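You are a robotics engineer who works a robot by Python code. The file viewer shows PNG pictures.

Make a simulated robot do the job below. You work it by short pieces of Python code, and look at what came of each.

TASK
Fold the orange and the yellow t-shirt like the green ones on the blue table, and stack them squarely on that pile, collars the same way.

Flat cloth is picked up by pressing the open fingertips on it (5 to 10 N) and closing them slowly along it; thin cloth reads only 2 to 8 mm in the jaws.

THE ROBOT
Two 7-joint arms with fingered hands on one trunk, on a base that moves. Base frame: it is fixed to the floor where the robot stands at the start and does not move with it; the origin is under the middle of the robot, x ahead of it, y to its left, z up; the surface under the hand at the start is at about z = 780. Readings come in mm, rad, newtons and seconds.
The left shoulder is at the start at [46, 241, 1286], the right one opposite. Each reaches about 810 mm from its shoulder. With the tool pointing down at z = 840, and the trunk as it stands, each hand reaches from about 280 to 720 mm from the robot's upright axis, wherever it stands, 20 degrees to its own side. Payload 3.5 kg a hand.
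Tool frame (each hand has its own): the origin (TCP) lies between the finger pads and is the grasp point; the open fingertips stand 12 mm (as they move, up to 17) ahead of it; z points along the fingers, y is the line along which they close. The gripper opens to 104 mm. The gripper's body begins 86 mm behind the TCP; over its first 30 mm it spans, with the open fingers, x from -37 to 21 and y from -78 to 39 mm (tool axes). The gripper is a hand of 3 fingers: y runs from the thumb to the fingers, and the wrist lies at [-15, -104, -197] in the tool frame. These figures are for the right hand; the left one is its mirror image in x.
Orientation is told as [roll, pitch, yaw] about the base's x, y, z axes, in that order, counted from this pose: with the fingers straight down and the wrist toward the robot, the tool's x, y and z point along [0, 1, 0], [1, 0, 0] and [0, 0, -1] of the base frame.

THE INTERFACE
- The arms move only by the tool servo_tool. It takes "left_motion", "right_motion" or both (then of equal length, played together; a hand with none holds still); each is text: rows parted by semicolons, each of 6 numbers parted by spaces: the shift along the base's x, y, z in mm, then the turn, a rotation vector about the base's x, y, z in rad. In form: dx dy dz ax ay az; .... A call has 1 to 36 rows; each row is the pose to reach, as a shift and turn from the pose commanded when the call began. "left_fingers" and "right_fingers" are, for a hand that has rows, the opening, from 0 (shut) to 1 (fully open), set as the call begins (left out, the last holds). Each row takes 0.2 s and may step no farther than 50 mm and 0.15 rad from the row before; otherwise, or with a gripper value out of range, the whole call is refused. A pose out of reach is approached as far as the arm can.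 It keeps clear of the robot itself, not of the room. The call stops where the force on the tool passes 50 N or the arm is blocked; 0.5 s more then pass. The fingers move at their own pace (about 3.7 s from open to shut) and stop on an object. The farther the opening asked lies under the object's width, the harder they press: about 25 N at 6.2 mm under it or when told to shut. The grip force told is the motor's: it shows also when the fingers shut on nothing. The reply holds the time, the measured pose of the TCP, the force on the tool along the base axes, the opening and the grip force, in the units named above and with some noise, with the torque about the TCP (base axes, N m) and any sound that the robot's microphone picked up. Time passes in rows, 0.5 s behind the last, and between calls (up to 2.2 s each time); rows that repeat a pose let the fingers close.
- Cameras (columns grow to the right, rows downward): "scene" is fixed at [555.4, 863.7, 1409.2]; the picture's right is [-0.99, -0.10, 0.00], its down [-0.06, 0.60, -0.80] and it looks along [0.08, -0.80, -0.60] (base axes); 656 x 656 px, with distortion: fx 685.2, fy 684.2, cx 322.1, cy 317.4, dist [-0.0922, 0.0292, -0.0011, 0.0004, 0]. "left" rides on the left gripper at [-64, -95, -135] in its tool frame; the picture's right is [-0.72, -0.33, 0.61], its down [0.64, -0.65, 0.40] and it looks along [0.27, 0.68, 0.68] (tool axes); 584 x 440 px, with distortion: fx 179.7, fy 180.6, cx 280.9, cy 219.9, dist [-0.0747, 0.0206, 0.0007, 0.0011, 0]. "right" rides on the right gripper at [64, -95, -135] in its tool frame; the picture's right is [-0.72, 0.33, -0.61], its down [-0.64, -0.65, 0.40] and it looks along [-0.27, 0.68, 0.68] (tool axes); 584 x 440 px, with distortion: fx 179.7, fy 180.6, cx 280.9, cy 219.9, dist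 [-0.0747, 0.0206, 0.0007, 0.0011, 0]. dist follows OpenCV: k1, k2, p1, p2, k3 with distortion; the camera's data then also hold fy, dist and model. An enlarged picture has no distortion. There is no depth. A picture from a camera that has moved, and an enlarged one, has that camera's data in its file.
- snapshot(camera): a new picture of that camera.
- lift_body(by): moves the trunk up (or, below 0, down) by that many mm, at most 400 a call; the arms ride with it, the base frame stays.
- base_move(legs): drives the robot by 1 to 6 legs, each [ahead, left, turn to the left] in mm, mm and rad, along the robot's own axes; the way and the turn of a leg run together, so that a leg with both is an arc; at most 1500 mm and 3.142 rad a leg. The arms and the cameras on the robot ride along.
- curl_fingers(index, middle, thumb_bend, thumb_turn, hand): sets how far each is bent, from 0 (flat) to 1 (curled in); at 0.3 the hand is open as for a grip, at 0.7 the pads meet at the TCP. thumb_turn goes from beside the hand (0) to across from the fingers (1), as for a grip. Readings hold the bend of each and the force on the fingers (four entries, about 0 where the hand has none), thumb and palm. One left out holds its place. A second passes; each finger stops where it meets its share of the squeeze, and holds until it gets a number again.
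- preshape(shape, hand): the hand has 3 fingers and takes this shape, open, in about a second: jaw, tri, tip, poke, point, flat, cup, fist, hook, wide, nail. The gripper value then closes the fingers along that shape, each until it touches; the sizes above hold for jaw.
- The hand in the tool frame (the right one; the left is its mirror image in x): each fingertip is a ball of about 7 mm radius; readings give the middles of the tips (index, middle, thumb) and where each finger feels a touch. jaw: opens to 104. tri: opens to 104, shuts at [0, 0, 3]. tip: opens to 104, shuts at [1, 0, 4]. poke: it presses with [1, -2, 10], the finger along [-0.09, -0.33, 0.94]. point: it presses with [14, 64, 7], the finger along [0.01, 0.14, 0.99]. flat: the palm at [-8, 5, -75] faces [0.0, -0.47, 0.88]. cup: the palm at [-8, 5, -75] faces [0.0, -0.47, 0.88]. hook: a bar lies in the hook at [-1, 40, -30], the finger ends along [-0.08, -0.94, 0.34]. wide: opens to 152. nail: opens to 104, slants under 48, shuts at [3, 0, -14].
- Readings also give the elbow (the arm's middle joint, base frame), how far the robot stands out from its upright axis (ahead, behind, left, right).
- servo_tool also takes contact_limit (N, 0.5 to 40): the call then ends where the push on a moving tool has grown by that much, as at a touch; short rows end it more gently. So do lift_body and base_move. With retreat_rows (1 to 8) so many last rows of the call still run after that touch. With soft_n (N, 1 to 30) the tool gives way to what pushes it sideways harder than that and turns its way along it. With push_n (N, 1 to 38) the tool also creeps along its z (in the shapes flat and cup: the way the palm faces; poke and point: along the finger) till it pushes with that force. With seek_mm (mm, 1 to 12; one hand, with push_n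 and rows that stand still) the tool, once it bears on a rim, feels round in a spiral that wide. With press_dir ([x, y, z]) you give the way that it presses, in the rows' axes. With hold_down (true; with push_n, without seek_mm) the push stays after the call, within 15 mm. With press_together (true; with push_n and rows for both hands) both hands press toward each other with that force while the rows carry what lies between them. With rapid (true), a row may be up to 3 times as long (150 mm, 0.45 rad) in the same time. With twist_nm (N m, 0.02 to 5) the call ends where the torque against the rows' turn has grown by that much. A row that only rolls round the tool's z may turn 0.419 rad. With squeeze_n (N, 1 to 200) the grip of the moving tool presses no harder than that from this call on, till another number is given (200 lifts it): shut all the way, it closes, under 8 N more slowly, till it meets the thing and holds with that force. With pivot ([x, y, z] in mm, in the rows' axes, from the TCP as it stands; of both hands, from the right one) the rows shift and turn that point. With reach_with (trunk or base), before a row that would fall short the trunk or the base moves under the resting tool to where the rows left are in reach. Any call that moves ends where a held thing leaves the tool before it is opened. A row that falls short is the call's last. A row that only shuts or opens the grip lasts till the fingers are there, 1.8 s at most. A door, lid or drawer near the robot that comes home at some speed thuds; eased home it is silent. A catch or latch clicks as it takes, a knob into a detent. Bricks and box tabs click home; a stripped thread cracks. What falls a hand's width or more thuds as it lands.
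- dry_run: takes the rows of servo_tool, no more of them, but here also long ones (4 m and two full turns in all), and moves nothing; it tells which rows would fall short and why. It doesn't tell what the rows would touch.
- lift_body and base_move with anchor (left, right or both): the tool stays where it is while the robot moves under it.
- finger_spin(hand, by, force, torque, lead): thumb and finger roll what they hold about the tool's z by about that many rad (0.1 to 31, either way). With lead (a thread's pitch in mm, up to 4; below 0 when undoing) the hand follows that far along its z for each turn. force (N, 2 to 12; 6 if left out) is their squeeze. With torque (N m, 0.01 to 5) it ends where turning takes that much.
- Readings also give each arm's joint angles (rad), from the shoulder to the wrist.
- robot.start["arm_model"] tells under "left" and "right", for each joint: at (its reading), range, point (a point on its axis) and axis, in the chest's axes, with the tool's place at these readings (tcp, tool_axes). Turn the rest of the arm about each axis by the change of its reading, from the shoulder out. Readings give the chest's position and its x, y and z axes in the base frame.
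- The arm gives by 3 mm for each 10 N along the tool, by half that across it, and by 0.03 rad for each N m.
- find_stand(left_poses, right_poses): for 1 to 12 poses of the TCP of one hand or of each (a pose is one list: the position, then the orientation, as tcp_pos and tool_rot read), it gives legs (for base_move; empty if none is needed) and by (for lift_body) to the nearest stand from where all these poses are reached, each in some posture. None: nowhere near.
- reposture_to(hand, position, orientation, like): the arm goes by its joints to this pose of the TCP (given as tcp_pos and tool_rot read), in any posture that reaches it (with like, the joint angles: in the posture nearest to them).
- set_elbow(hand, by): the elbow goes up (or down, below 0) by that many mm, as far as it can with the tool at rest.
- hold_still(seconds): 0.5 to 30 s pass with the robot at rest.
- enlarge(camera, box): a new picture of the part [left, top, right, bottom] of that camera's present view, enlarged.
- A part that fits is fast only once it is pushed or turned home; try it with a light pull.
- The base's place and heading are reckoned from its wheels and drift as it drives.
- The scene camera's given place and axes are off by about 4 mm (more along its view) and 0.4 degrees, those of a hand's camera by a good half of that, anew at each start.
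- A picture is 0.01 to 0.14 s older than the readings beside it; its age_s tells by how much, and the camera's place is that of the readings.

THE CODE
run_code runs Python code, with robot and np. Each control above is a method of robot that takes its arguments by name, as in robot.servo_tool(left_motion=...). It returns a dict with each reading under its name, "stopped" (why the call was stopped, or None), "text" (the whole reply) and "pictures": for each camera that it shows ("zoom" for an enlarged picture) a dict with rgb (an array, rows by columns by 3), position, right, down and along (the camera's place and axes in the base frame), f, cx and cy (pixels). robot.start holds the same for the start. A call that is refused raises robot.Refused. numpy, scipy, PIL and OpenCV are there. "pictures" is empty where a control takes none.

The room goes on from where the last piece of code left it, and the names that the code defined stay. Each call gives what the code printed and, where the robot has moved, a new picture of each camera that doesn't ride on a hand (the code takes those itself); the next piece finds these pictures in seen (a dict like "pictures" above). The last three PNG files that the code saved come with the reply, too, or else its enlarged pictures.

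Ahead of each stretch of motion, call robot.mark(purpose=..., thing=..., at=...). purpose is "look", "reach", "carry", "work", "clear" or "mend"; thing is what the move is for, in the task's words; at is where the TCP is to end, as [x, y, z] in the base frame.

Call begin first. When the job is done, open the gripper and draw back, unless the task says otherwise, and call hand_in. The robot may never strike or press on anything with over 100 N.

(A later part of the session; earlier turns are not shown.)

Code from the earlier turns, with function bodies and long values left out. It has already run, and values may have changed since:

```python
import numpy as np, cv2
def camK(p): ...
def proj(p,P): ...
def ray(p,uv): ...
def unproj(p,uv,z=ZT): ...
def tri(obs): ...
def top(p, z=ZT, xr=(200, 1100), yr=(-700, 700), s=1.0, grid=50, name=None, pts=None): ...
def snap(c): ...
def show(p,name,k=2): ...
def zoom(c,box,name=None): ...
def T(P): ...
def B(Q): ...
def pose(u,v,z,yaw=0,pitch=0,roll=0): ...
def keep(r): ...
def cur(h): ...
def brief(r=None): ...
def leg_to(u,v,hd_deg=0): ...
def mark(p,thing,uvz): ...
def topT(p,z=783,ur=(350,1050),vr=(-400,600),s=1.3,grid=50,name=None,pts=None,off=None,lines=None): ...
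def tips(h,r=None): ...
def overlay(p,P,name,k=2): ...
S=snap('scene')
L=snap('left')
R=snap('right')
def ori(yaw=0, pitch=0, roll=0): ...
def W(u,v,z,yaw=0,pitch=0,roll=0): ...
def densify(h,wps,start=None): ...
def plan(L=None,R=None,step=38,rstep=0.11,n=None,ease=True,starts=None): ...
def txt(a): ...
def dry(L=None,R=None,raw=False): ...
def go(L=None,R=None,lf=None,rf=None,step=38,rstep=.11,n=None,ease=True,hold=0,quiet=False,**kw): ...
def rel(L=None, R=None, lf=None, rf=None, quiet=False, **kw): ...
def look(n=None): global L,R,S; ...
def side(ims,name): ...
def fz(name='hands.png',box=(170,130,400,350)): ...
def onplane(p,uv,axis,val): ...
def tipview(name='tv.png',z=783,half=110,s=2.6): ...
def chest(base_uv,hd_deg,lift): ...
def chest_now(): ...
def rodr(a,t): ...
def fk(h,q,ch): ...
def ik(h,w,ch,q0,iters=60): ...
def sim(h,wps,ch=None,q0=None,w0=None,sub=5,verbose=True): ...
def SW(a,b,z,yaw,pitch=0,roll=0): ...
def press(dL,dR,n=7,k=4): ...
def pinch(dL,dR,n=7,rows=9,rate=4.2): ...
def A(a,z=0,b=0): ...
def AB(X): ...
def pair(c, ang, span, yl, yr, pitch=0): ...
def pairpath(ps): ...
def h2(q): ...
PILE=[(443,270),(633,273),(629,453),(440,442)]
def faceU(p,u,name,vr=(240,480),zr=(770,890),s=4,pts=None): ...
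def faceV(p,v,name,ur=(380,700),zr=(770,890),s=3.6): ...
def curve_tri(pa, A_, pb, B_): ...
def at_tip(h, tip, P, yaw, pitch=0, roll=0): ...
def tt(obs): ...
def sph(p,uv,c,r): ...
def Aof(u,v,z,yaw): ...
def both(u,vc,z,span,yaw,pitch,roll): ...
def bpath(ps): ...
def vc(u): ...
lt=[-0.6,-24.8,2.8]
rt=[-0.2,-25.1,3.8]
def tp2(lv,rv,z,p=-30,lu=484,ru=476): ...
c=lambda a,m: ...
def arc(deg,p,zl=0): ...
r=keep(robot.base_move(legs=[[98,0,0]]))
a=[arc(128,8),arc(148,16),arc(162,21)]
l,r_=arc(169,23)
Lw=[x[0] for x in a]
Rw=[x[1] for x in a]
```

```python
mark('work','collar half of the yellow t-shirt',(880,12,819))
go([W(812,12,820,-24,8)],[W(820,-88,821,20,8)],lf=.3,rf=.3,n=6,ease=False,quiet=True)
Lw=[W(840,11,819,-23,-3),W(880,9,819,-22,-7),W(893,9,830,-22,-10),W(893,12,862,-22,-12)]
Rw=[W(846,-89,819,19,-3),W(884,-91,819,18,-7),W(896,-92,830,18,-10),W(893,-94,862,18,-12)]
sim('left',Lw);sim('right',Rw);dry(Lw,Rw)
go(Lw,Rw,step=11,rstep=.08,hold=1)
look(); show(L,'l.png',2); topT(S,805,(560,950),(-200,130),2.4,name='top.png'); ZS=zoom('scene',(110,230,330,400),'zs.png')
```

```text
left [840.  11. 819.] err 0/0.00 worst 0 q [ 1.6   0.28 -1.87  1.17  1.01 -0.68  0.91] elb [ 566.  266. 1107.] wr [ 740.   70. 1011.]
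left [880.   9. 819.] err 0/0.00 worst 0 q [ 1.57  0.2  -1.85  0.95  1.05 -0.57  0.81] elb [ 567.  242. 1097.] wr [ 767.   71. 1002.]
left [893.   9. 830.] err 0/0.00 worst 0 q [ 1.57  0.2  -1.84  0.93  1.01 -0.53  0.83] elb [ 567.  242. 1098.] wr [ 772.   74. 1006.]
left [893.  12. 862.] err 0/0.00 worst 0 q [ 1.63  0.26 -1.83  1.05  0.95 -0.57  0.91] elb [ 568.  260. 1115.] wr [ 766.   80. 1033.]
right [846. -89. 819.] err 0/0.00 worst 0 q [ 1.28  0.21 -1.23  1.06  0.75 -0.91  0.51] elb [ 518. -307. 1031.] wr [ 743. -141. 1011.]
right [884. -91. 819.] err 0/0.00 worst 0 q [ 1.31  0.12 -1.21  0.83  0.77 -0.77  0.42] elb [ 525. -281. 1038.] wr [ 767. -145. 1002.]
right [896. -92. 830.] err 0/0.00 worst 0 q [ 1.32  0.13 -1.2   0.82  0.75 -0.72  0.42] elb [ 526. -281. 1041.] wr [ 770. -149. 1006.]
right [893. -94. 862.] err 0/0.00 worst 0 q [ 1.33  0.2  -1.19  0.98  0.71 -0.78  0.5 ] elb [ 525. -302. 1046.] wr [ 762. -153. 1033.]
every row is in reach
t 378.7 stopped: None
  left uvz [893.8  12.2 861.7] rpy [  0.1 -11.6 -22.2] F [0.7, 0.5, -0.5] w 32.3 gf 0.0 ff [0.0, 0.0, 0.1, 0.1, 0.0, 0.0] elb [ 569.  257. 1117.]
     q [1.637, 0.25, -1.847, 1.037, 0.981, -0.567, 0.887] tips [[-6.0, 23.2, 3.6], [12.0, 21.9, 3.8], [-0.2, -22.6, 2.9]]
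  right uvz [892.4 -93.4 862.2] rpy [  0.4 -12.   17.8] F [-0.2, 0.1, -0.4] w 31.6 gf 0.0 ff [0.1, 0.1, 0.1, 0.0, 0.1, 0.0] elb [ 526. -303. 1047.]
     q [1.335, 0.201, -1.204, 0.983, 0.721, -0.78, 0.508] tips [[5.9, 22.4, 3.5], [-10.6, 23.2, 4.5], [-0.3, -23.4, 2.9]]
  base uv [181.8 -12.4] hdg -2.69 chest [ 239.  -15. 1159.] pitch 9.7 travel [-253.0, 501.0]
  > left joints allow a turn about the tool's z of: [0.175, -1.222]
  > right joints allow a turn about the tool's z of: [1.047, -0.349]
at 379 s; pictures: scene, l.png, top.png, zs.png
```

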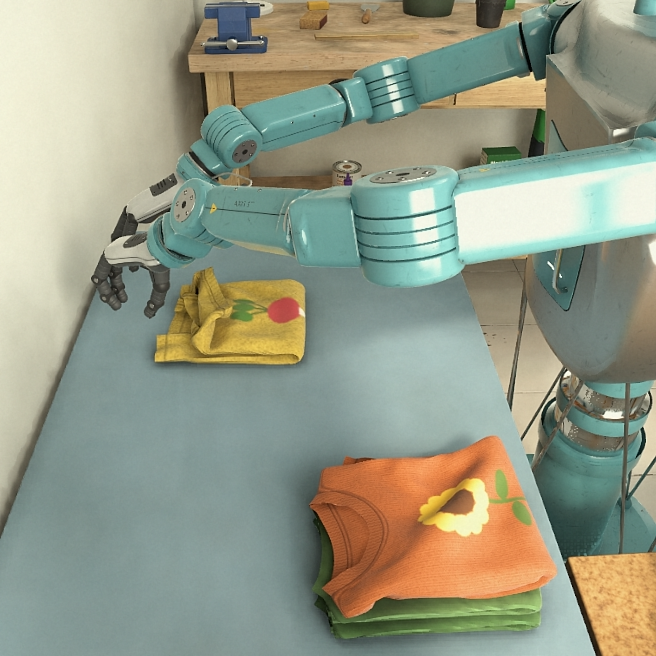

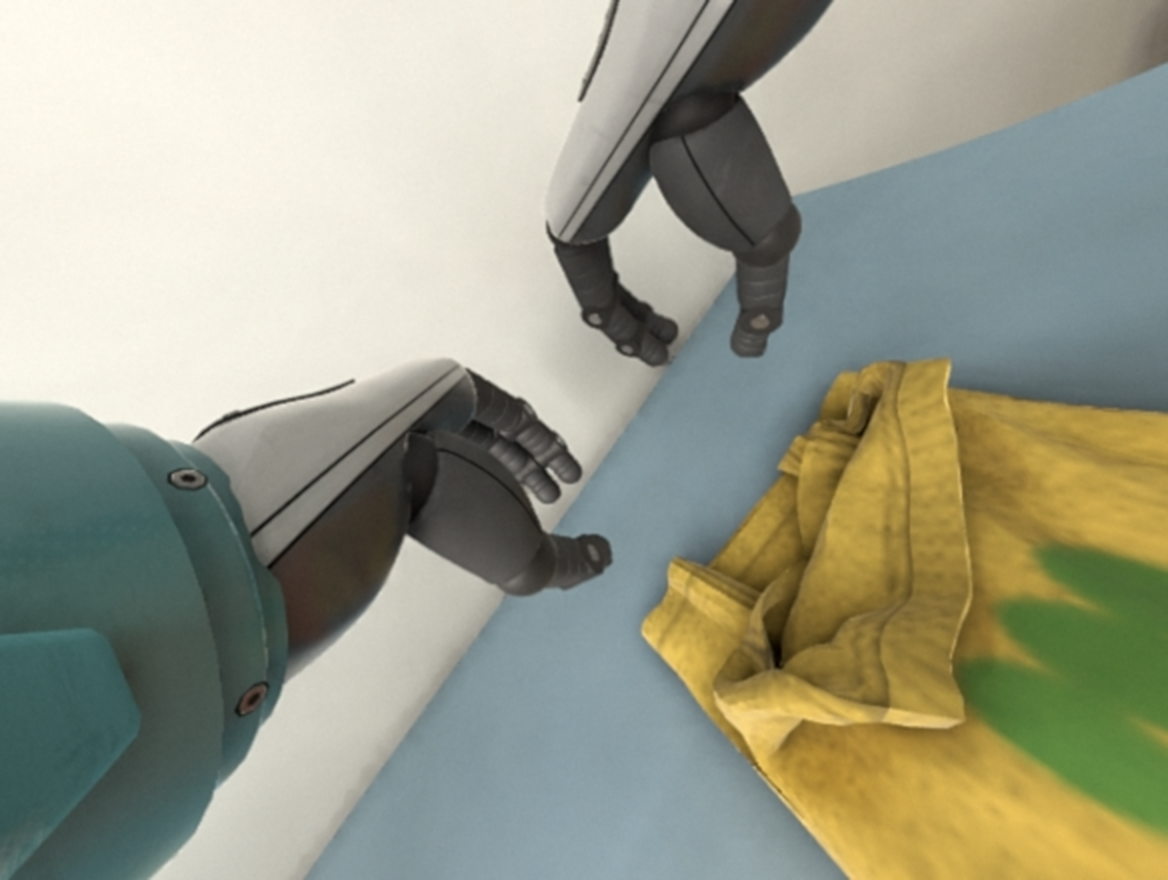

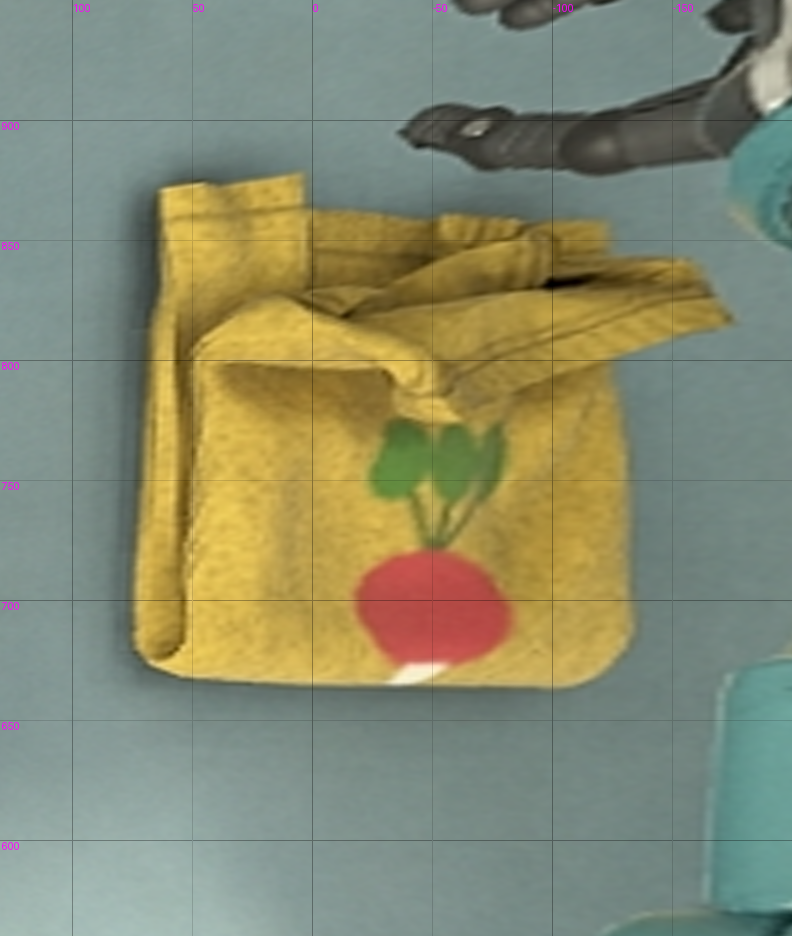

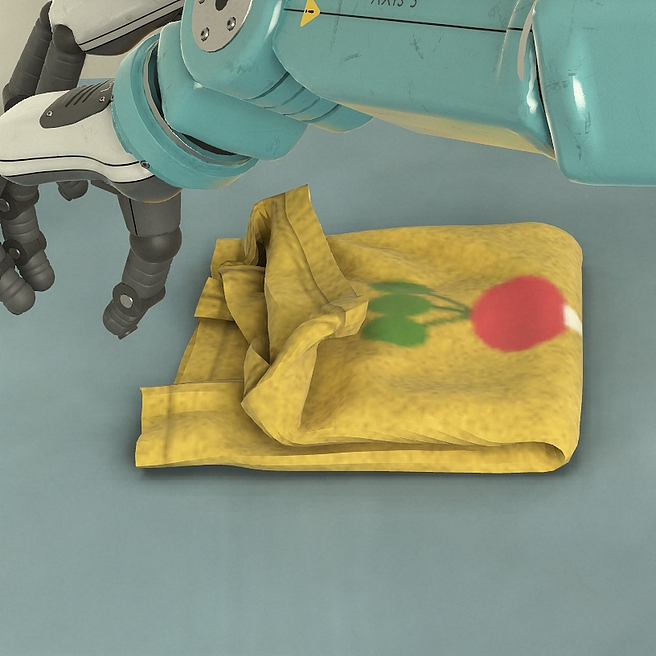

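```python
tt([(L,h2((962,722))),(ZS,(368,296))]);tt([(L,h2((962,722))),(ZS,(360,330))])
tt([(L,h2((948,360))),(ZS,(307,185))])
tt([(L,h2((715,690))),(ZS,(243,402))])
tt([(L,h2((765,765))),(ZS,(293,443))])
print('print'); tt([(L,h2((1040,550))),(ZS,(372,287))])
show(R,'r.png',2)
topT(L,805,(700,920),(-160,100),3.3,name='tl.png'); topT(R,805,(700,920),(-160,100),3.3,name='tr.png')
print(T(L['position']),T(R['position']))
```

```text
[765.   -6.8 848. ] [0.9 0.9]
[768.2  -7.6 827.5] [3.1 3.1]
[801.5 -98.6 852.1] [1.4 1.4]
[820.8  34.3 816.7] [3.1 3.1]
[799.1  43.8 799.8] [2.2 2.2]
print
[770.1 -62.9 813.5] [0.2 0.2]
[ 7.57900016e+02 -6.75635720e-01  9.75300000e+02] [758.15366325 -70.87674442 974.9       ]
at 379 s; pictures: r.png, tl.png, tr.png
```

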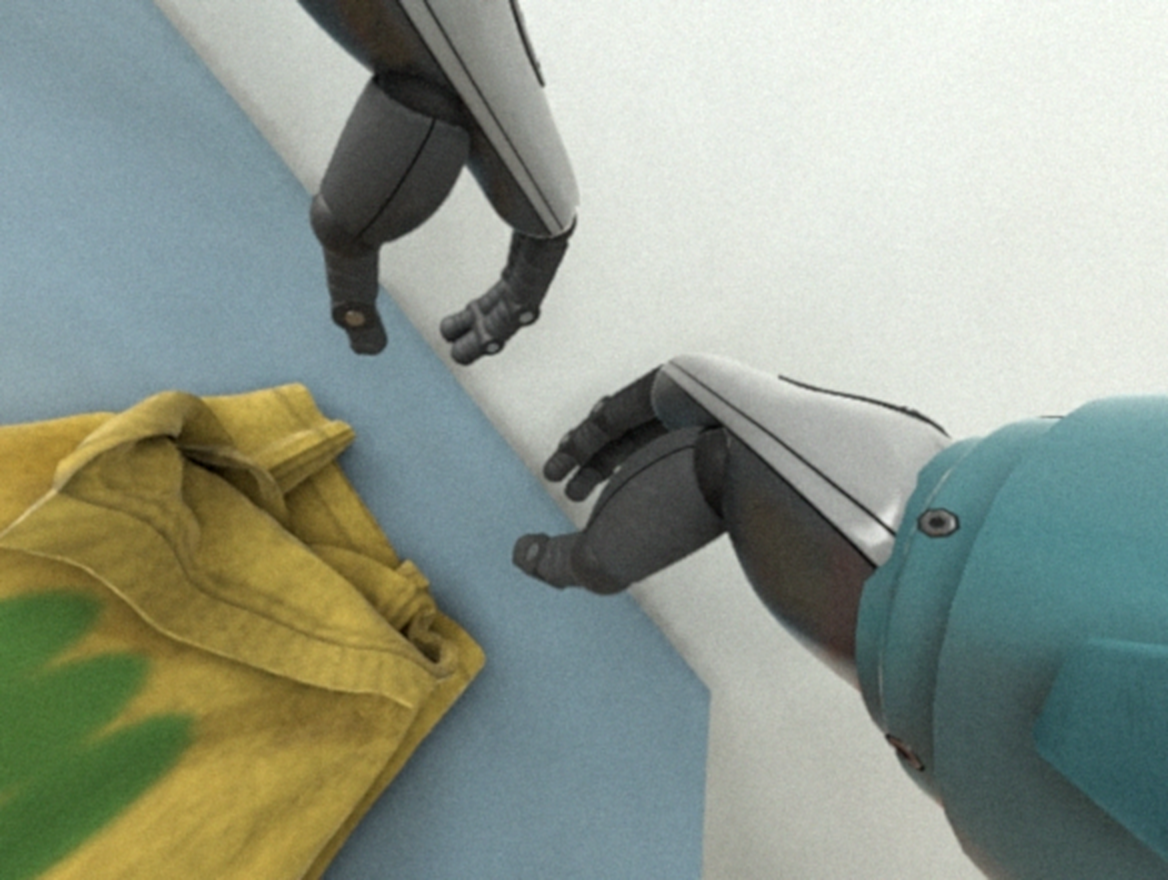

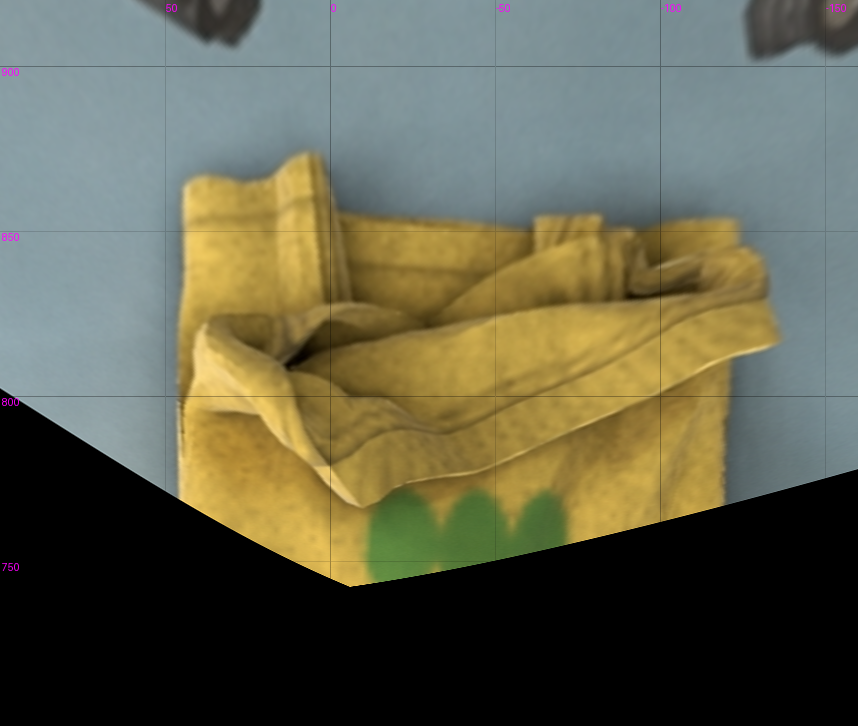

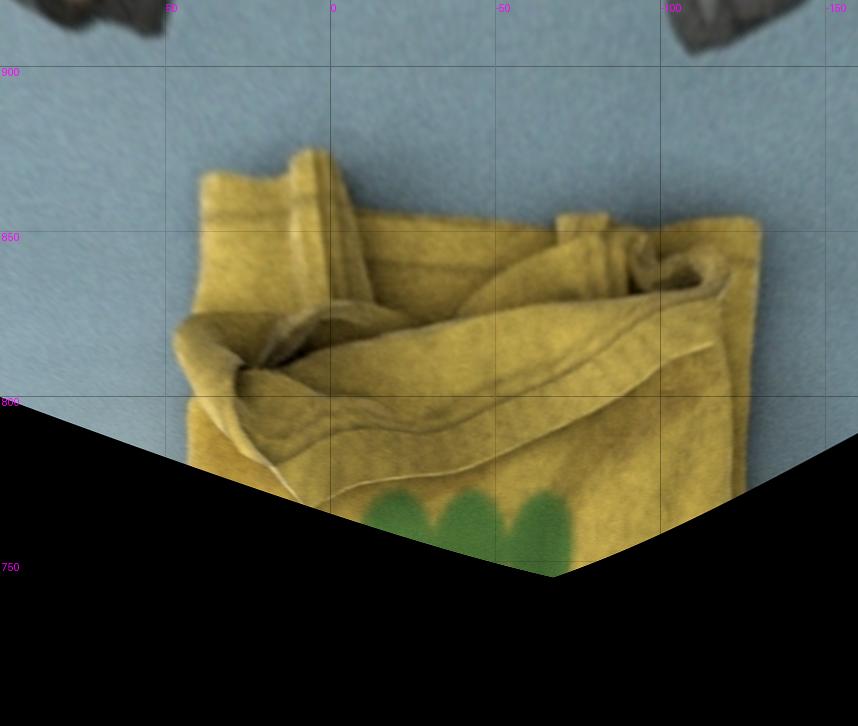

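```python
th=[0,-29,3]
PL=[(845,18,882),(765,8,884),(744,5,855),(747,5,830),(790,7,827),(830,9,821),(872,10,816),(884,11,826),(880,16,858)]
PR=[(850,-100,882),(795,-101,884),(776,-101,855),(779,-101,830),(810,-101,827),(840,-102,821),(874,-103,816),(885,-103,826),(880,-108,858)]
Lw=[at_tip('left',th,p,-26,-17) for p in PL];Rw=[at_tip('right',th,p,22,-17) for p in PR]
dry(Lw,Rw)
mark('work','collar of the yellow t-shirt',T(Lw[6][0]))
go(Lw[:4],Rw[:4],lf=.42,rf=.42,step=24,quiet=True)
ZS1=zoom('scene',(110,230,330,400),'zs1.png')
go(Lw[4:],Rw[4:],step=12,hold=1)
look(); topT(L,805,(700,920),(-160,100),3.3,name='tl.png'); ZS=zoom('scene',(110,230,330,400),'zs.png')
```

```text
every row is in reach
t 385.1 stopped: None
  left uvz [905.1   4.5 869.9] rpy [  0.2 -16.9 -25.9] F [0.5, 0.3, -0.9] w 43.7 gf 0.1 ff [0.0, 0.0, 0.1, 0.1, 0.0, 0.0] elb [ 571.  256. 1126.]
     q [1.679, 0.243, -1.958, 1.028, 0.92, -0.408, 0.988] tips [[-6.1, 29.1, 4.0], [11.2, 29.5, 4.3], [-0.4, -30.2, 2.9]]
  right uvz [904.8 -97.2 870.4] rpy [ -0.1 -17.   22.4] F [-0.3, 0.2, -0.6] w 41.7 gf 0.0 ff [0.0, 0.1, 0.0, 0.0, 0.1, 0.0] elb [ 525. -313. 1048.]
     q [1.342, 0.234, -1.225, 0.972, 0.792, -0.644, 0.403] tips [[5.4, 28.7, 3.5], [-10.5, 29.0, 4.1], [-0.4, -29.3, 3.1]]
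  base uv [181.8 -12.4] hdg -2.69 chest [ 239.  -15. 1158.] pitch 9.7 travel [-253.0, 501.0]
  > left joints allow a turn about the tool's z of: [0.0, -1.222]
  > right joints allow a turn about the tool's z of: [1.222, -0.175]
at 385 s; pictures: scene, zs1.png, tl.png, zs.png
```

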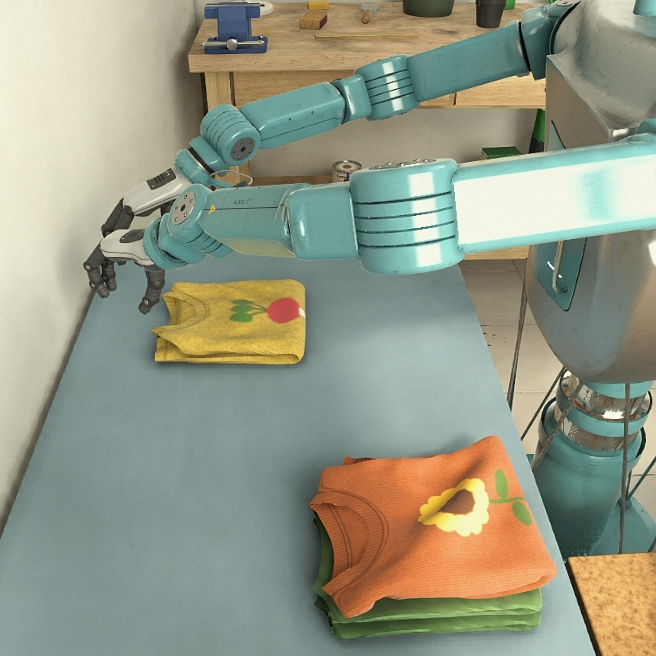

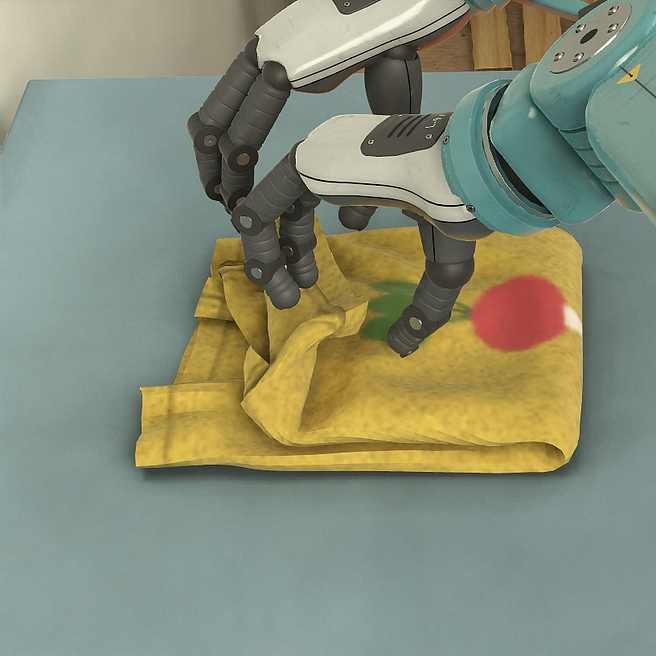

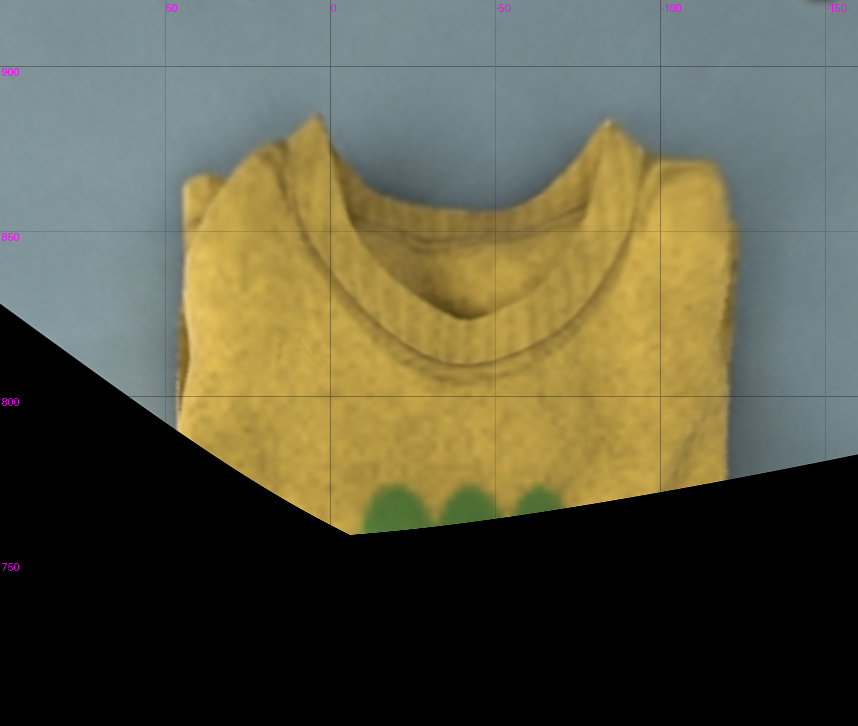

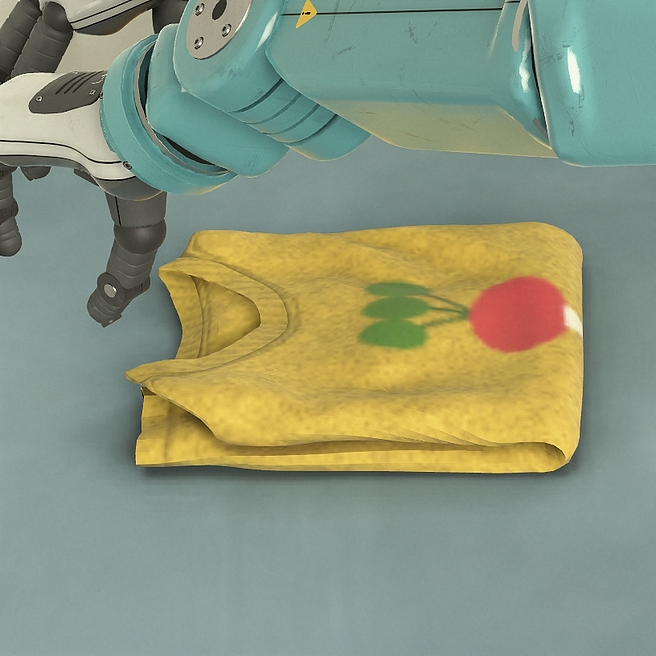

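```python
topT(R,800,(700,920),(-160,100),3.3,name='tr.png')
ZP=zoom('scene',(290,420,580,656),'zp.png')
side([faceV(ZS,48,None,(640,920),(770,870),3.2)],'fy.png')
print(T(L['position']),T(R['position']))
print(PILE)
```

```text
[759.46211254   4.76126164 971.8       ] [760.21658097 -88.02300846 971.7       ]
[(443, 270), (633, 273), (629, 453), (440, 442)]
at 385 s; pictures: tr.png, zp.png, fy.png
```

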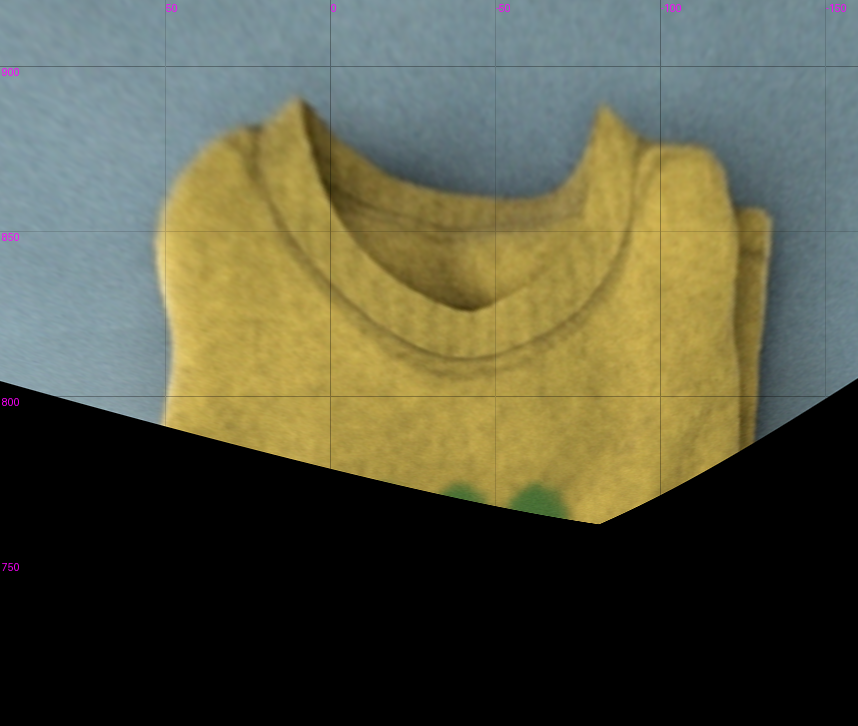

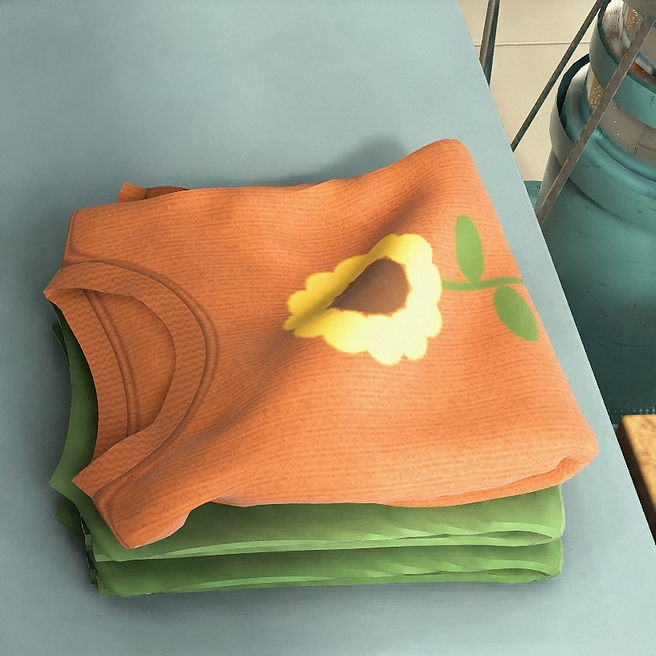

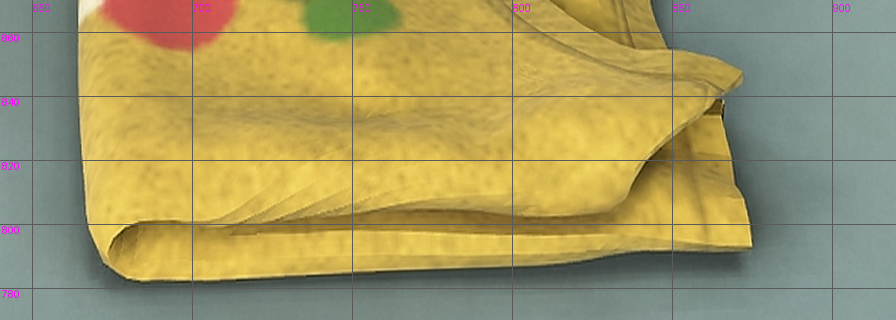

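```python
def pr(c,ang,pitch=0,span=148,sp=13.5): return pair(c,90+ang,span,-sp,sp,pitch)
Lw,Rw=pairpath([((817.5,-39,798),87.5,148,-13.5,13.5,0),((790,-38,900),87.5,148,-13.5,13.5,-5),((715,-30,1000),87.5,148,-13.5,13.5,-10)])
o1=sim('left',Lw);o2=sim('right',Rw)
for base,hd,lf in [((140,105),22,-60),((120,105),15,-60),((150,105),30,-60)]:
    ch=chest(base,hd,lf);print(base,hd,lf,T(ch[0]).round(0))
    Lw,Rw=pairpath([((630,300,1070),90+hd,148,-13.5,13.5,-10),((490,360,1030),92,148,-13.5,13.5,-10),((555,361,960),92,148,-13.5,13.5,-8),((601,362,872),92,148,-13.5,13.5,-3),((630,363,880),92,148,-13.5,13.5,-3)])
    sim('left',Lw,ch,o1[-1][0]);sim('right',Rw,ch,o2[-1][0])
```

```text
left [821.  35. 798.] err 0/0.00 worst 0 q [ 1.65  0.3  -1.99  1.26  0.97 -0.72  1.15] elb [ 567.  275. 1116.] wr [724.  78. 995.]
left [793.  36. 900.] err 0/0.00 worst 0 q [ 1.85  0.44 -1.95  1.63  0.9  -0.91  1.29] elb [ 558.  316. 1177.] wr [ 680.   80. 1088.]
left [ 718.   44. 1000.] err 0/0.00 worst 0 q [ 2.08  0.59 -1.88  2.07  0.92 -1.16  1.45] elb [ 531.  356. 1234.] wr [ 589.   89. 1177.]
right [ 814. -113.  798.] err 0/0.00 worst 0 q [ 1.23  0.3  -1.26  1.24  0.65 -1.03  0.75] elb [ 506. -333. 1019.] wr [ 715. -148.  995.]
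right [ 787. -112.  900.] err 0/0.00 worst 0 q [ 1.32  0.43 -1.21  1.62  0.63 -1.28  0.87] elb [ 507. -370. 1049.] wr [ 670. -146. 1088.]
right [ 712. -104. 1000.] err 0/0.00 worst 0 q [ 1.43  0.5  -1.14  2.04  0.67 -1.6   1.04] elb [ 509. -391. 1082.] wr [ 579. -137. 1177.]
(140, 105) 22 -60 [ 180.  121. 1228.]
left [ 602.  369. 1070.] err 0/0.00 worst 0 q [ 2.03  0.54 -1.89  2.01  0.93 -1.14  1.45] elb [ 299.  572. 1308.] wr [ 466.  356. 1247.]
left [ 487.  434. 1030.] err 0/0.00 worst 0 q [ 2.06  1.11 -2.07  2.36  0.88 -0.78  0.98] elb [ 150.  648. 1270.] wr [ 355.  468. 1207.]
left [552. 435. 960.] err 0/0.00 worst 0 q [ 1.85  0.88 -2.07  2.05  0.75 -0.65  1.05] elb [ 223.  631. 1247.] wr [ 427.  470. 1142.]
left [598. 436. 872.] err 0/0.00 worst 0 q [ 1.68  0.64 -2.12  1.68  0.81 -0.49  1.  ] elb [ 286.  596. 1210.] wr [ 489.  471. 1064.]
left [627. 437. 880.] err 0/0.00 worst 0 q [ 1.72  0.55 -2.16  1.55  0.96 -0.43  0.91] elb [ 307.  580. 1220.] wr [ 518.  472. 1072.]
right [ 658.  231. 1070.] err 0/0.00 worst 0 q [ 1.39  0.53 -1.15  2.02  0.69 -1.57  1.03] elb [ 582. -117. 1156.] wr [ 551.  146. 1247.]
right [ 493.  286. 1030.] err 0/0.00 worst 0 q [ 1.71  0.01 -1.65  2.07  0.87 -1.96  2.05] elb [ 558.   43. 1230.] wr [ 363.  242. 1207.]
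right [558. 287. 960.] err 0/0.00 worst 0 q [ 1.62  0.13 -1.8   1.93  0.71 -1.7   1.95] elb [ 572.    7. 1200.] wr [ 434.  244. 1142.]
right [604. 288. 872.] err 0/0.00 worst 0 q [ 1.49  0.17 -1.89  1.68  0.63 -1.41  1.86] elb [ 570.   -8. 1157.] wr [ 497.  245. 1064.]
right [633. 289. 880.] err 0/0.00 worst 0 q [ 1.51  0.2  -1.87  1.61  0.66 -1.35  1.79] elb [ 574.  -13. 1165.] wr [ 526.  246. 1072.]
(120, 105) 15 -60 [ 161.  116. 1228.]
left [ 611.  371. 1070.] err 0/0.00 worst 0 q [ 2.04  0.72 -1.93  2.02  0.95 -1.04  1.31] elb [ 298.  586. 1302.] wr [ 474.  375. 1247.]
left [ 487.  434. 1030.] err 0/0.00 worst 0 q [ 2.08  1.27 -2.08  2.4   0.88 -0.83  0.94] elb [ 151.  653. 1255.] wr [ 355.  468. 1207.]
left [552. 435. 960.] err 0/0.00 worst 0 q [ 1.87  1.03 -2.1   2.1   0.73 -0.67  1.06] elb [ 226.  636. 1244.] wr [ 427.  470. 1142.]
left [598. 436. 872.] err 0/0.00 worst 0 q [ 1.69  0.78 -2.13  1.73  0.76 -0.5   1.05] elb [ 290.  602. 1211.] wr [ 489.  471. 1064.]
left [627. 437. 880.] err 0/0.00 worst 0 q [ 1.73  0.7  -2.17  1.61  0.9  -0.45  0.97] elb [ 311.  587. 1221.] wr [ 518.  472. 1072.]
right [ 649.  229. 1070.] err 0/0.00 worst 0 q [ 1.42  0.34 -1.2   1.85  0.64 -1.58  1.05] elb [ 539. -109. 1160.] wr [ 533.  157. 1247.]
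right [ 493.  286. 1030.] err 0/0.00 worst 0 q [ 1.52 -0.06 -1.52  1.95  0.65 -1.98  1.75] elb [ 516.   10. 1178.] wr [ 363.  243. 1207.]
right [558. 287. 960.] err 0/0.00 worst 0 q [ 1.44  0.05 -1.62  1.77  0.55 -1.69  1.66] elb [ 523.  -22. 1151.] wr [ 434.  244. 1142.]
right [604. 288. 872.] err 0/0.00 worst 0 q [ 1.33  0.06 -1.68  1.48  0.51 -1.39  1.58] elb [ 513.  -29. 1116.] wr [ 497.  245. 1064.]
right [633. 289. 880.] err 0/0.00 worst 0 q [ 1.35  0.06 -1.66  1.4   0.55 -1.33  1.51] elb [ 516.  -29. 1124.] wr [ 526.  246. 1072.]
(150, 105) 30 -60 [ 187.  126. 1228.]
left [ 593.  364. 1070.] err 0/0.00 worst 0 q [ 2.01  0.33 -1.85  1.93  0.95 -1.23  1.55] elb [ 292.  547. 1312.] wr [ 460.  333. 1247.]
left [ 487.  434. 1030.] err 0/0.00 worst 0 q [ 2.03  0.91 -2.04  2.27  0.9  -0.71  0.98] elb [ 144.  636. 1284.] wr [ 355.  468. 1207.]
left [552. 435. 960.] err 0/0.00 worst 0 q [ 1.84  0.68 -2.05  1.95  0.82 -0.59  1.  ] elb [ 215.  617. 1251.] wr [ 427.  470. 1142.]
left [598. 436. 872.] err 0/0.00 worst 0 q [ 1.69  0.44 -2.13  1.55  0.94 -0.43  0.89] elb [ 276.  578. 1211.] wr [ 489.  471. 1064.]
left [627. 437. 880.] err 0/0.00 worst 0 q [ 1.73  0.34 -2.18  1.42  1.15 -0.37  0.76] elb [ 298.  559. 1221.] wr [ 518.  472. 1072.]
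right [ 667.  236. 1070.] err 0/0.00 worst 0 q [ 1.33  0.77 -1.08  2.16  0.77 -1.5   0.96] elb [ 615. -125. 1158.] wr [ 573.  137. 1247.]
right [ 493.  286. 1030.] err 0/0.00 worst 0 q [ 1.87  0.08 -1.77  2.19  1.05 -1.92  2.3 ] elb [ 581.   81. 1276.] wr [ 363.  242. 1207.]
right [558. 287. 960.] err 0/0.00 worst 0 q [ 1.77  0.22 -1.95  2.08  0.83 -1.68  2.19] elb [ 604.   45. 1242.] wr [ 434.  244. 1142.]
right [604. 288. 872.] err 0/0.00 worst 0 q [ 1.63  0.28 -2.06  1.85  0.7  -1.41  2.1 ] elb [ 610.   26. 1195.] wr [ 497.  245. 1064.]
right [633. 289. 880.] err 0/0.00 worst 0 q [ 1.66  0.31 -2.06  1.8   0.72 -1.34  2.03] elb [ 614.   15. 1203.] wr [ 526.  246. 1072.]
at 385 s; pictures: none, as the robot has not moved
```

```python
ft=[2.5,23.8,4];ftr=[-2.5,23.8,4]
Lw=[at_tip('left',ft,(868,18,850),-19,-6),at_tip('left',ft,(859,20,828),-16,0),at_tip('left',ft,(859,20,815),-16,0)]
Rw=[at_tip('right',ftr,(864,-100,850),14,-6),at_tip('right',ftr,(853,-102,828),11,0),at_tip('right',ftr,(853,-102,815),11,0)]
dry(Lw,Rw)
mark('reach','folded yellow t-shirt',T(Lw[-1][0]))
go(Lw,Rw,lf=.32,rf=.32,step=14,rstep=.08,hold=1)
print(T(tips('left')).round(1),T(tips('right')).round(1))
look(); fz(); ZS=zoom('scene',(110,230,330,400),'zs.png')
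```

```text
every row is in reach
t 387.6 stopped: None
  left uvz [834.7  23.9 819. ] rpy [ -0.3  -0.  -16.1] F [0.2, -0.1, 0.3] w 31.6 gf 0.2 ff [0.0, 0.0, 0.1, 0.0, 0.0, 0.0] elb [ 570.  263. 1124.]
     q [1.669, 0.265, -1.962, 1.187, 1.063, -0.73, 1.052] tips [[-6.3, 24.2, 3.8], [10.9, 22.6, 4.0], [-0.1, -23.9, 2.7]]
  right uvz [ 829.3 -104.3  818.2] rpy [-0.2 -0.2 11.1] F [0.0, 0.0, 0.3] w 33.0 gf 0.0 ff [0.1, 0.0, 0.1, 0.0, 0.0, 0.0] elb [ 516. -320. 1031.]
     q [1.281, 0.257, -1.257, 1.169, 0.682, -1.042, 0.716] tips [[6.4, 24.2, 4.1], [-11.1, 23.5, 4.4], [-0.2, -24.3, 3.7]]
  base uv [181.8 -12.4] hdg -2.69 chest [ 239.  -15. 1159.] pitch 9.7 travel [-253.0, 501.0]
  > left joints allow a turn about the tool's z of: [0.349, -1.222]
  > right joints allow a turn about the tool's z of: [1.047, -1.047]
[[856.2  11.1 815.2]
 [859.4  28.1 814.9]
 [811.7  30.4 816.3]] [[ 851.9  -93.3  814.2]
 [ 854.6 -110.6  813.9]
 [ 805.6 -109.2  814.4]]
at 388 s; pictures: scene, hands.png, zs.png
```

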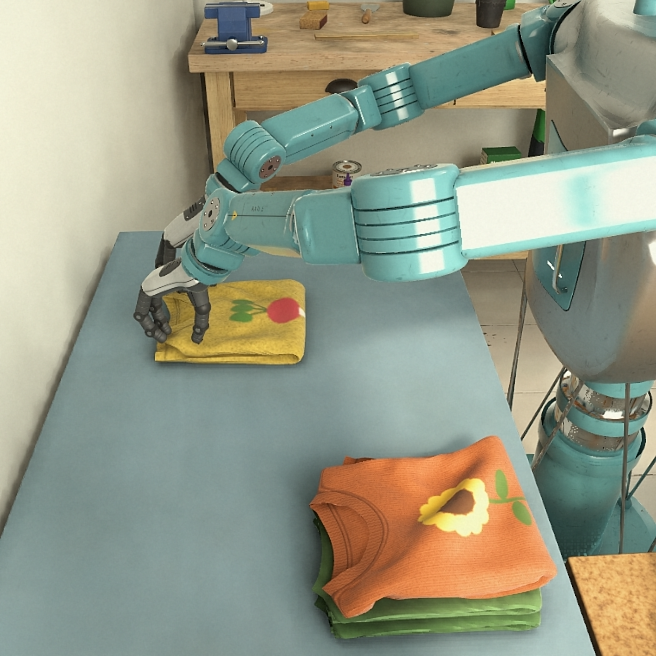

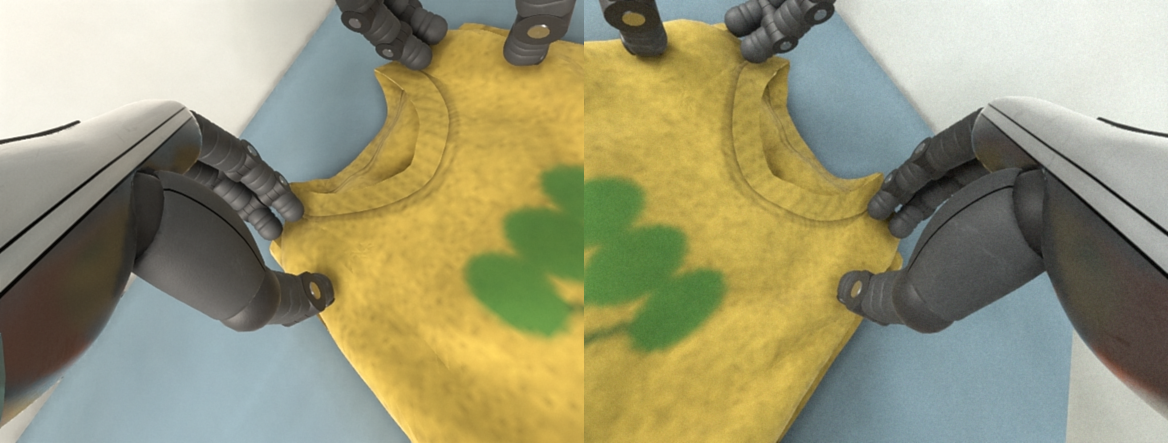

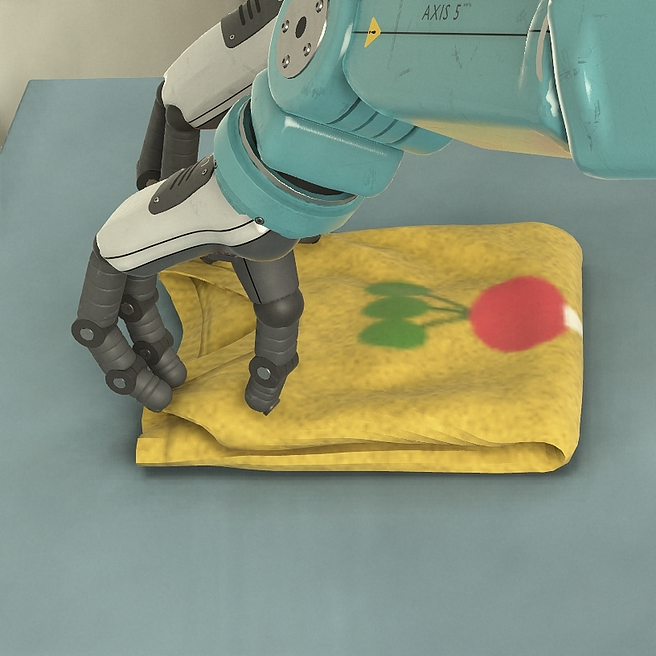

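```python
press([3,0,-20],[1,0,-19.5])
pinch(c(164,16),c(191,16))
mark('carry','folded yellow t-shirt',(601,362,872))
rel([[0,0,6],[-1,0,16],[-3,0,28],[-5,0,38],[-6,0,42]],[[0,0,6],[-1,0,16],[-3,0,28],[-5,0,38],[-6,0,42]])
look(); fz(); ZS=zoom('scene',(110,230,330,400),'zs.png')
```

```text
pressed [-0.9, 0.3, 7.7] [-0.8, -1.2, 7.4] [837.2  23.4 798.7] [ 830.9 -104.1  799.4] None
t 392.7 stopped: None
  left uvz [822.7  27.1 799.5] rpy [ -0.4  -0.2 -16.1] F [0.0, -1.4, 7.2] w 0.0 gf 25.4 ff [0.0, 0.0, 0.0, 0.1, 0.0, 0.1] elb [ 566.  270. 1111.]
     q [1.627, 0.286, -1.96, 1.225, 0.974, -0.723, 1.117] tips [[-6.4, -0.3, 2.8], [9.9, 3.0, 3.0], [1.0, -12.0, 3.3]]
  right uvz [ 815.4 -106.2  799.8] rpy [-0.1 -0.7 11.2] F [1.3, 0.8, 7.3] w 0.0 gf 24.7 ff [0.0, 0.0, 0.0, 0.1, 0.0, 0.0] elb [ 507. -328. 1018.]
     q [1.227, 0.286, -1.258, 1.227, 0.628, -1.026, 0.756] tips [[6.3, 5.0, 5.0], [-12.3, 5.3, 4.1], [1.0, -11.6, 3.3]]
  base uv [181.7 -12.4] hdg -2.69 chest [ 238.  -15. 1159.] pitch 9.6 travel [-253.0, 501.0]
  > left joints allow a turn about the tool's z of: [0.349, -1.222]
  > right joints allow a turn about the tool's z of: [1.222, -1.047]
t 394.3 stopped: None
  left uvz [816.6  28.2 836.8] rpy [ -0.3  -0.  -16.1] F [0.6, -0.9, -0.3] w 0.0 gf 25.3 ff [0.0, 0.0, 0.0, 0.0, 0.0, 0.1] elb [ 566.  284. 1133.]
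     q [1.698, 0.337, -1.927, 1.34, 1.002, -0.805, 1.119] tips [[-6.6, 0.1, 3.1], [7.6, 3.6, 2.7], [1.0, -12.0, 3.3]]
  right uvz [ 809.1 -107.3  837.7] rpy [-0.2 -0.3 11.1] F [0.2, 0.6, -0.3] w 0.0 gf 24.6 ff [0.1, 0.0, 0.1, 0.0, 0.1, 0.0] elb [ 510. -339. 1030.]
     q [1.269, 0.325, -1.227, 1.34, 0.66, -1.14, 0.764] tips [[5.5, 4.3, 4.9], [-7.3, 1.4, 3.7], [1.8, -11.8, 4.3]]
  base uv [181.8 -12.4] hdg -2.69 chest [ 239.  -15. 1159.] pitch 9.7 travel [-253.0, 501.0]
  > left joints allow a turn about the tool's z of: [0.349, -1.396]
  > right joints allow a turn about the tool's z of: [1.396, -1.222]
at 395 s; pictures: scene, hands.png, zs.png
```

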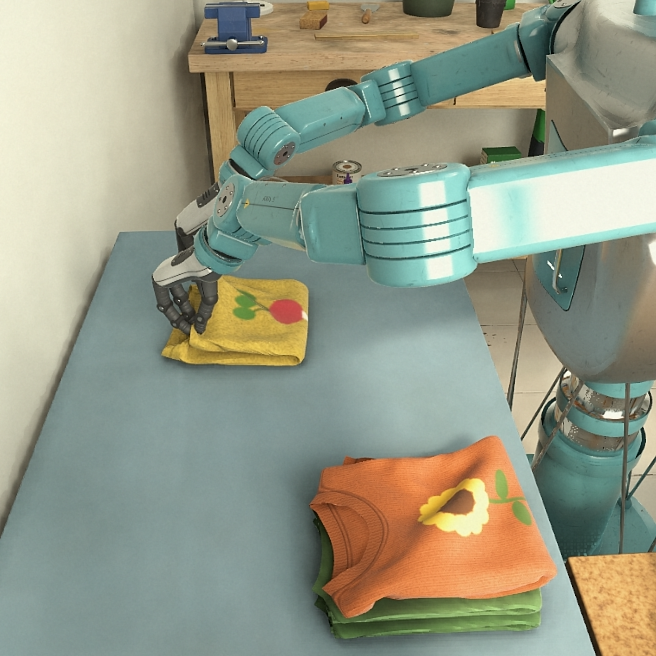

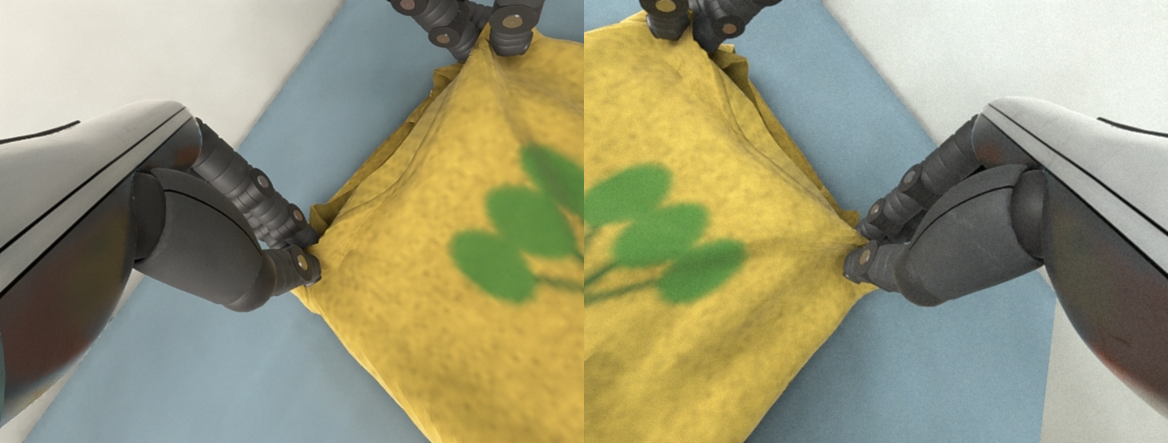

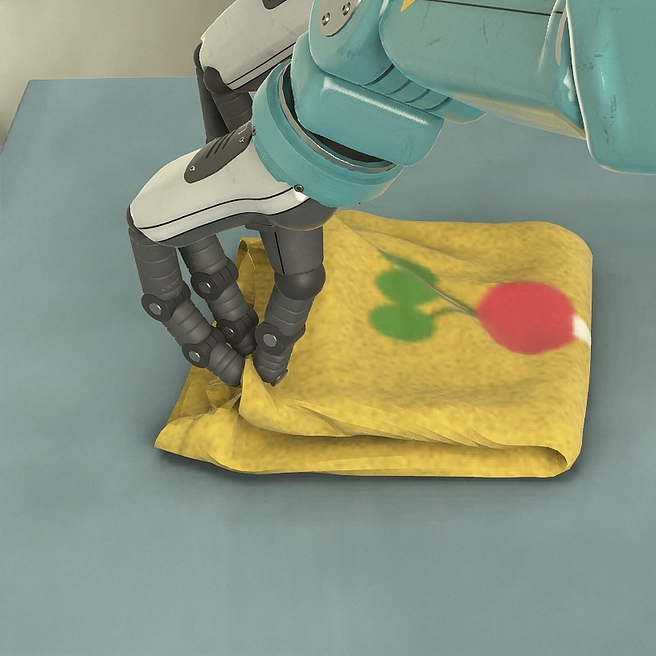

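```python
Z1=zoom('scene',(150,300,260,380),'z1.png')
ZL=zoom('left',(265,140,385,300),'zl.png')
ZR=zoom('right',(180,140,300,300),'zr.png')
```

```text
at 395 s; pictures: z1.png, zl.png, zr.png
```

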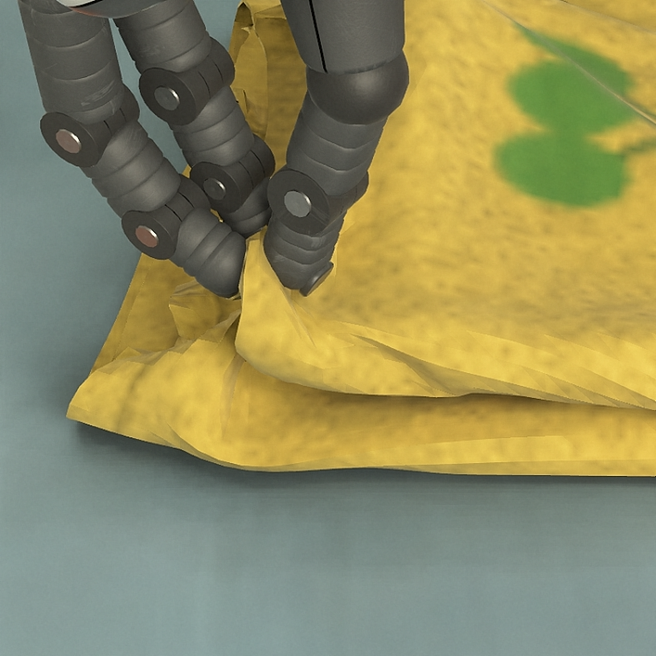

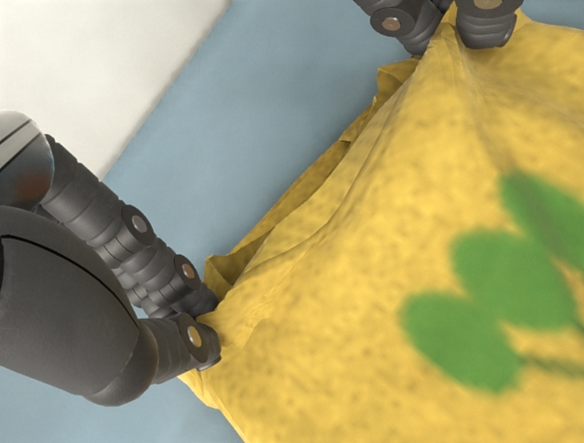

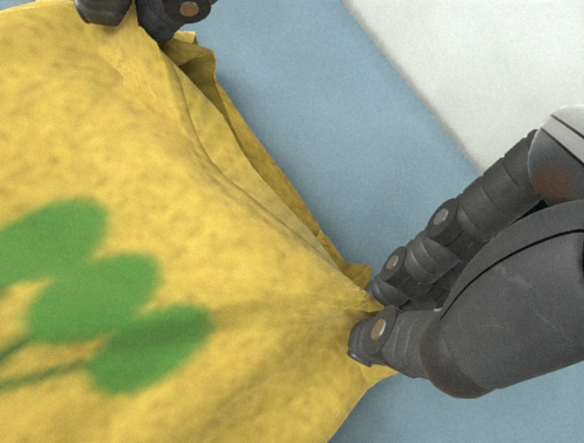

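```python
tt([(ZL,(207,256)),(ZR,(213,53))]); tt([(ZL,(380,68)),(ZR,(348,263))])
curve_tri(ZL,[(250,235),(290,195),(330,150),(365,115)],ZR,[(216,85),(250,130),(290,190),(325,238),(348,263)])
tt([(Z1,(68,415)),(ZL,(180,377))])
print(T(unproj(Z1,[(68,415),(140,255),(200,460)],np.array([795,795,785]))))
side([faceV(Z1,48,None,(740,900),(770,870),5)],'fy.png')
```

```text
[837.3   9.3 825.7] [1.1 1.1]
[822.  -85.8 826.4] [1.9 1.9]
(250, 235) [817.  -8. 838.] 1.3 [216.  85.]
(290, 195) [788. -22. 872.] 1.3 [216.  85.]
(330, 150) [820. -51. 827.] 1.0 [291. 191.]
(365, 115) [793. -53. 860.] 1.1 [291. 191.]
[847.9  58.8 801.3] [17.4 17.4]
[[867.31483129  37.00657289 795.        ]
 [858.84512004 -24.64100867 795.        ]
 [836.7650859   42.77673952 785.        ]]
at 395 s; pictures: fy.png
```

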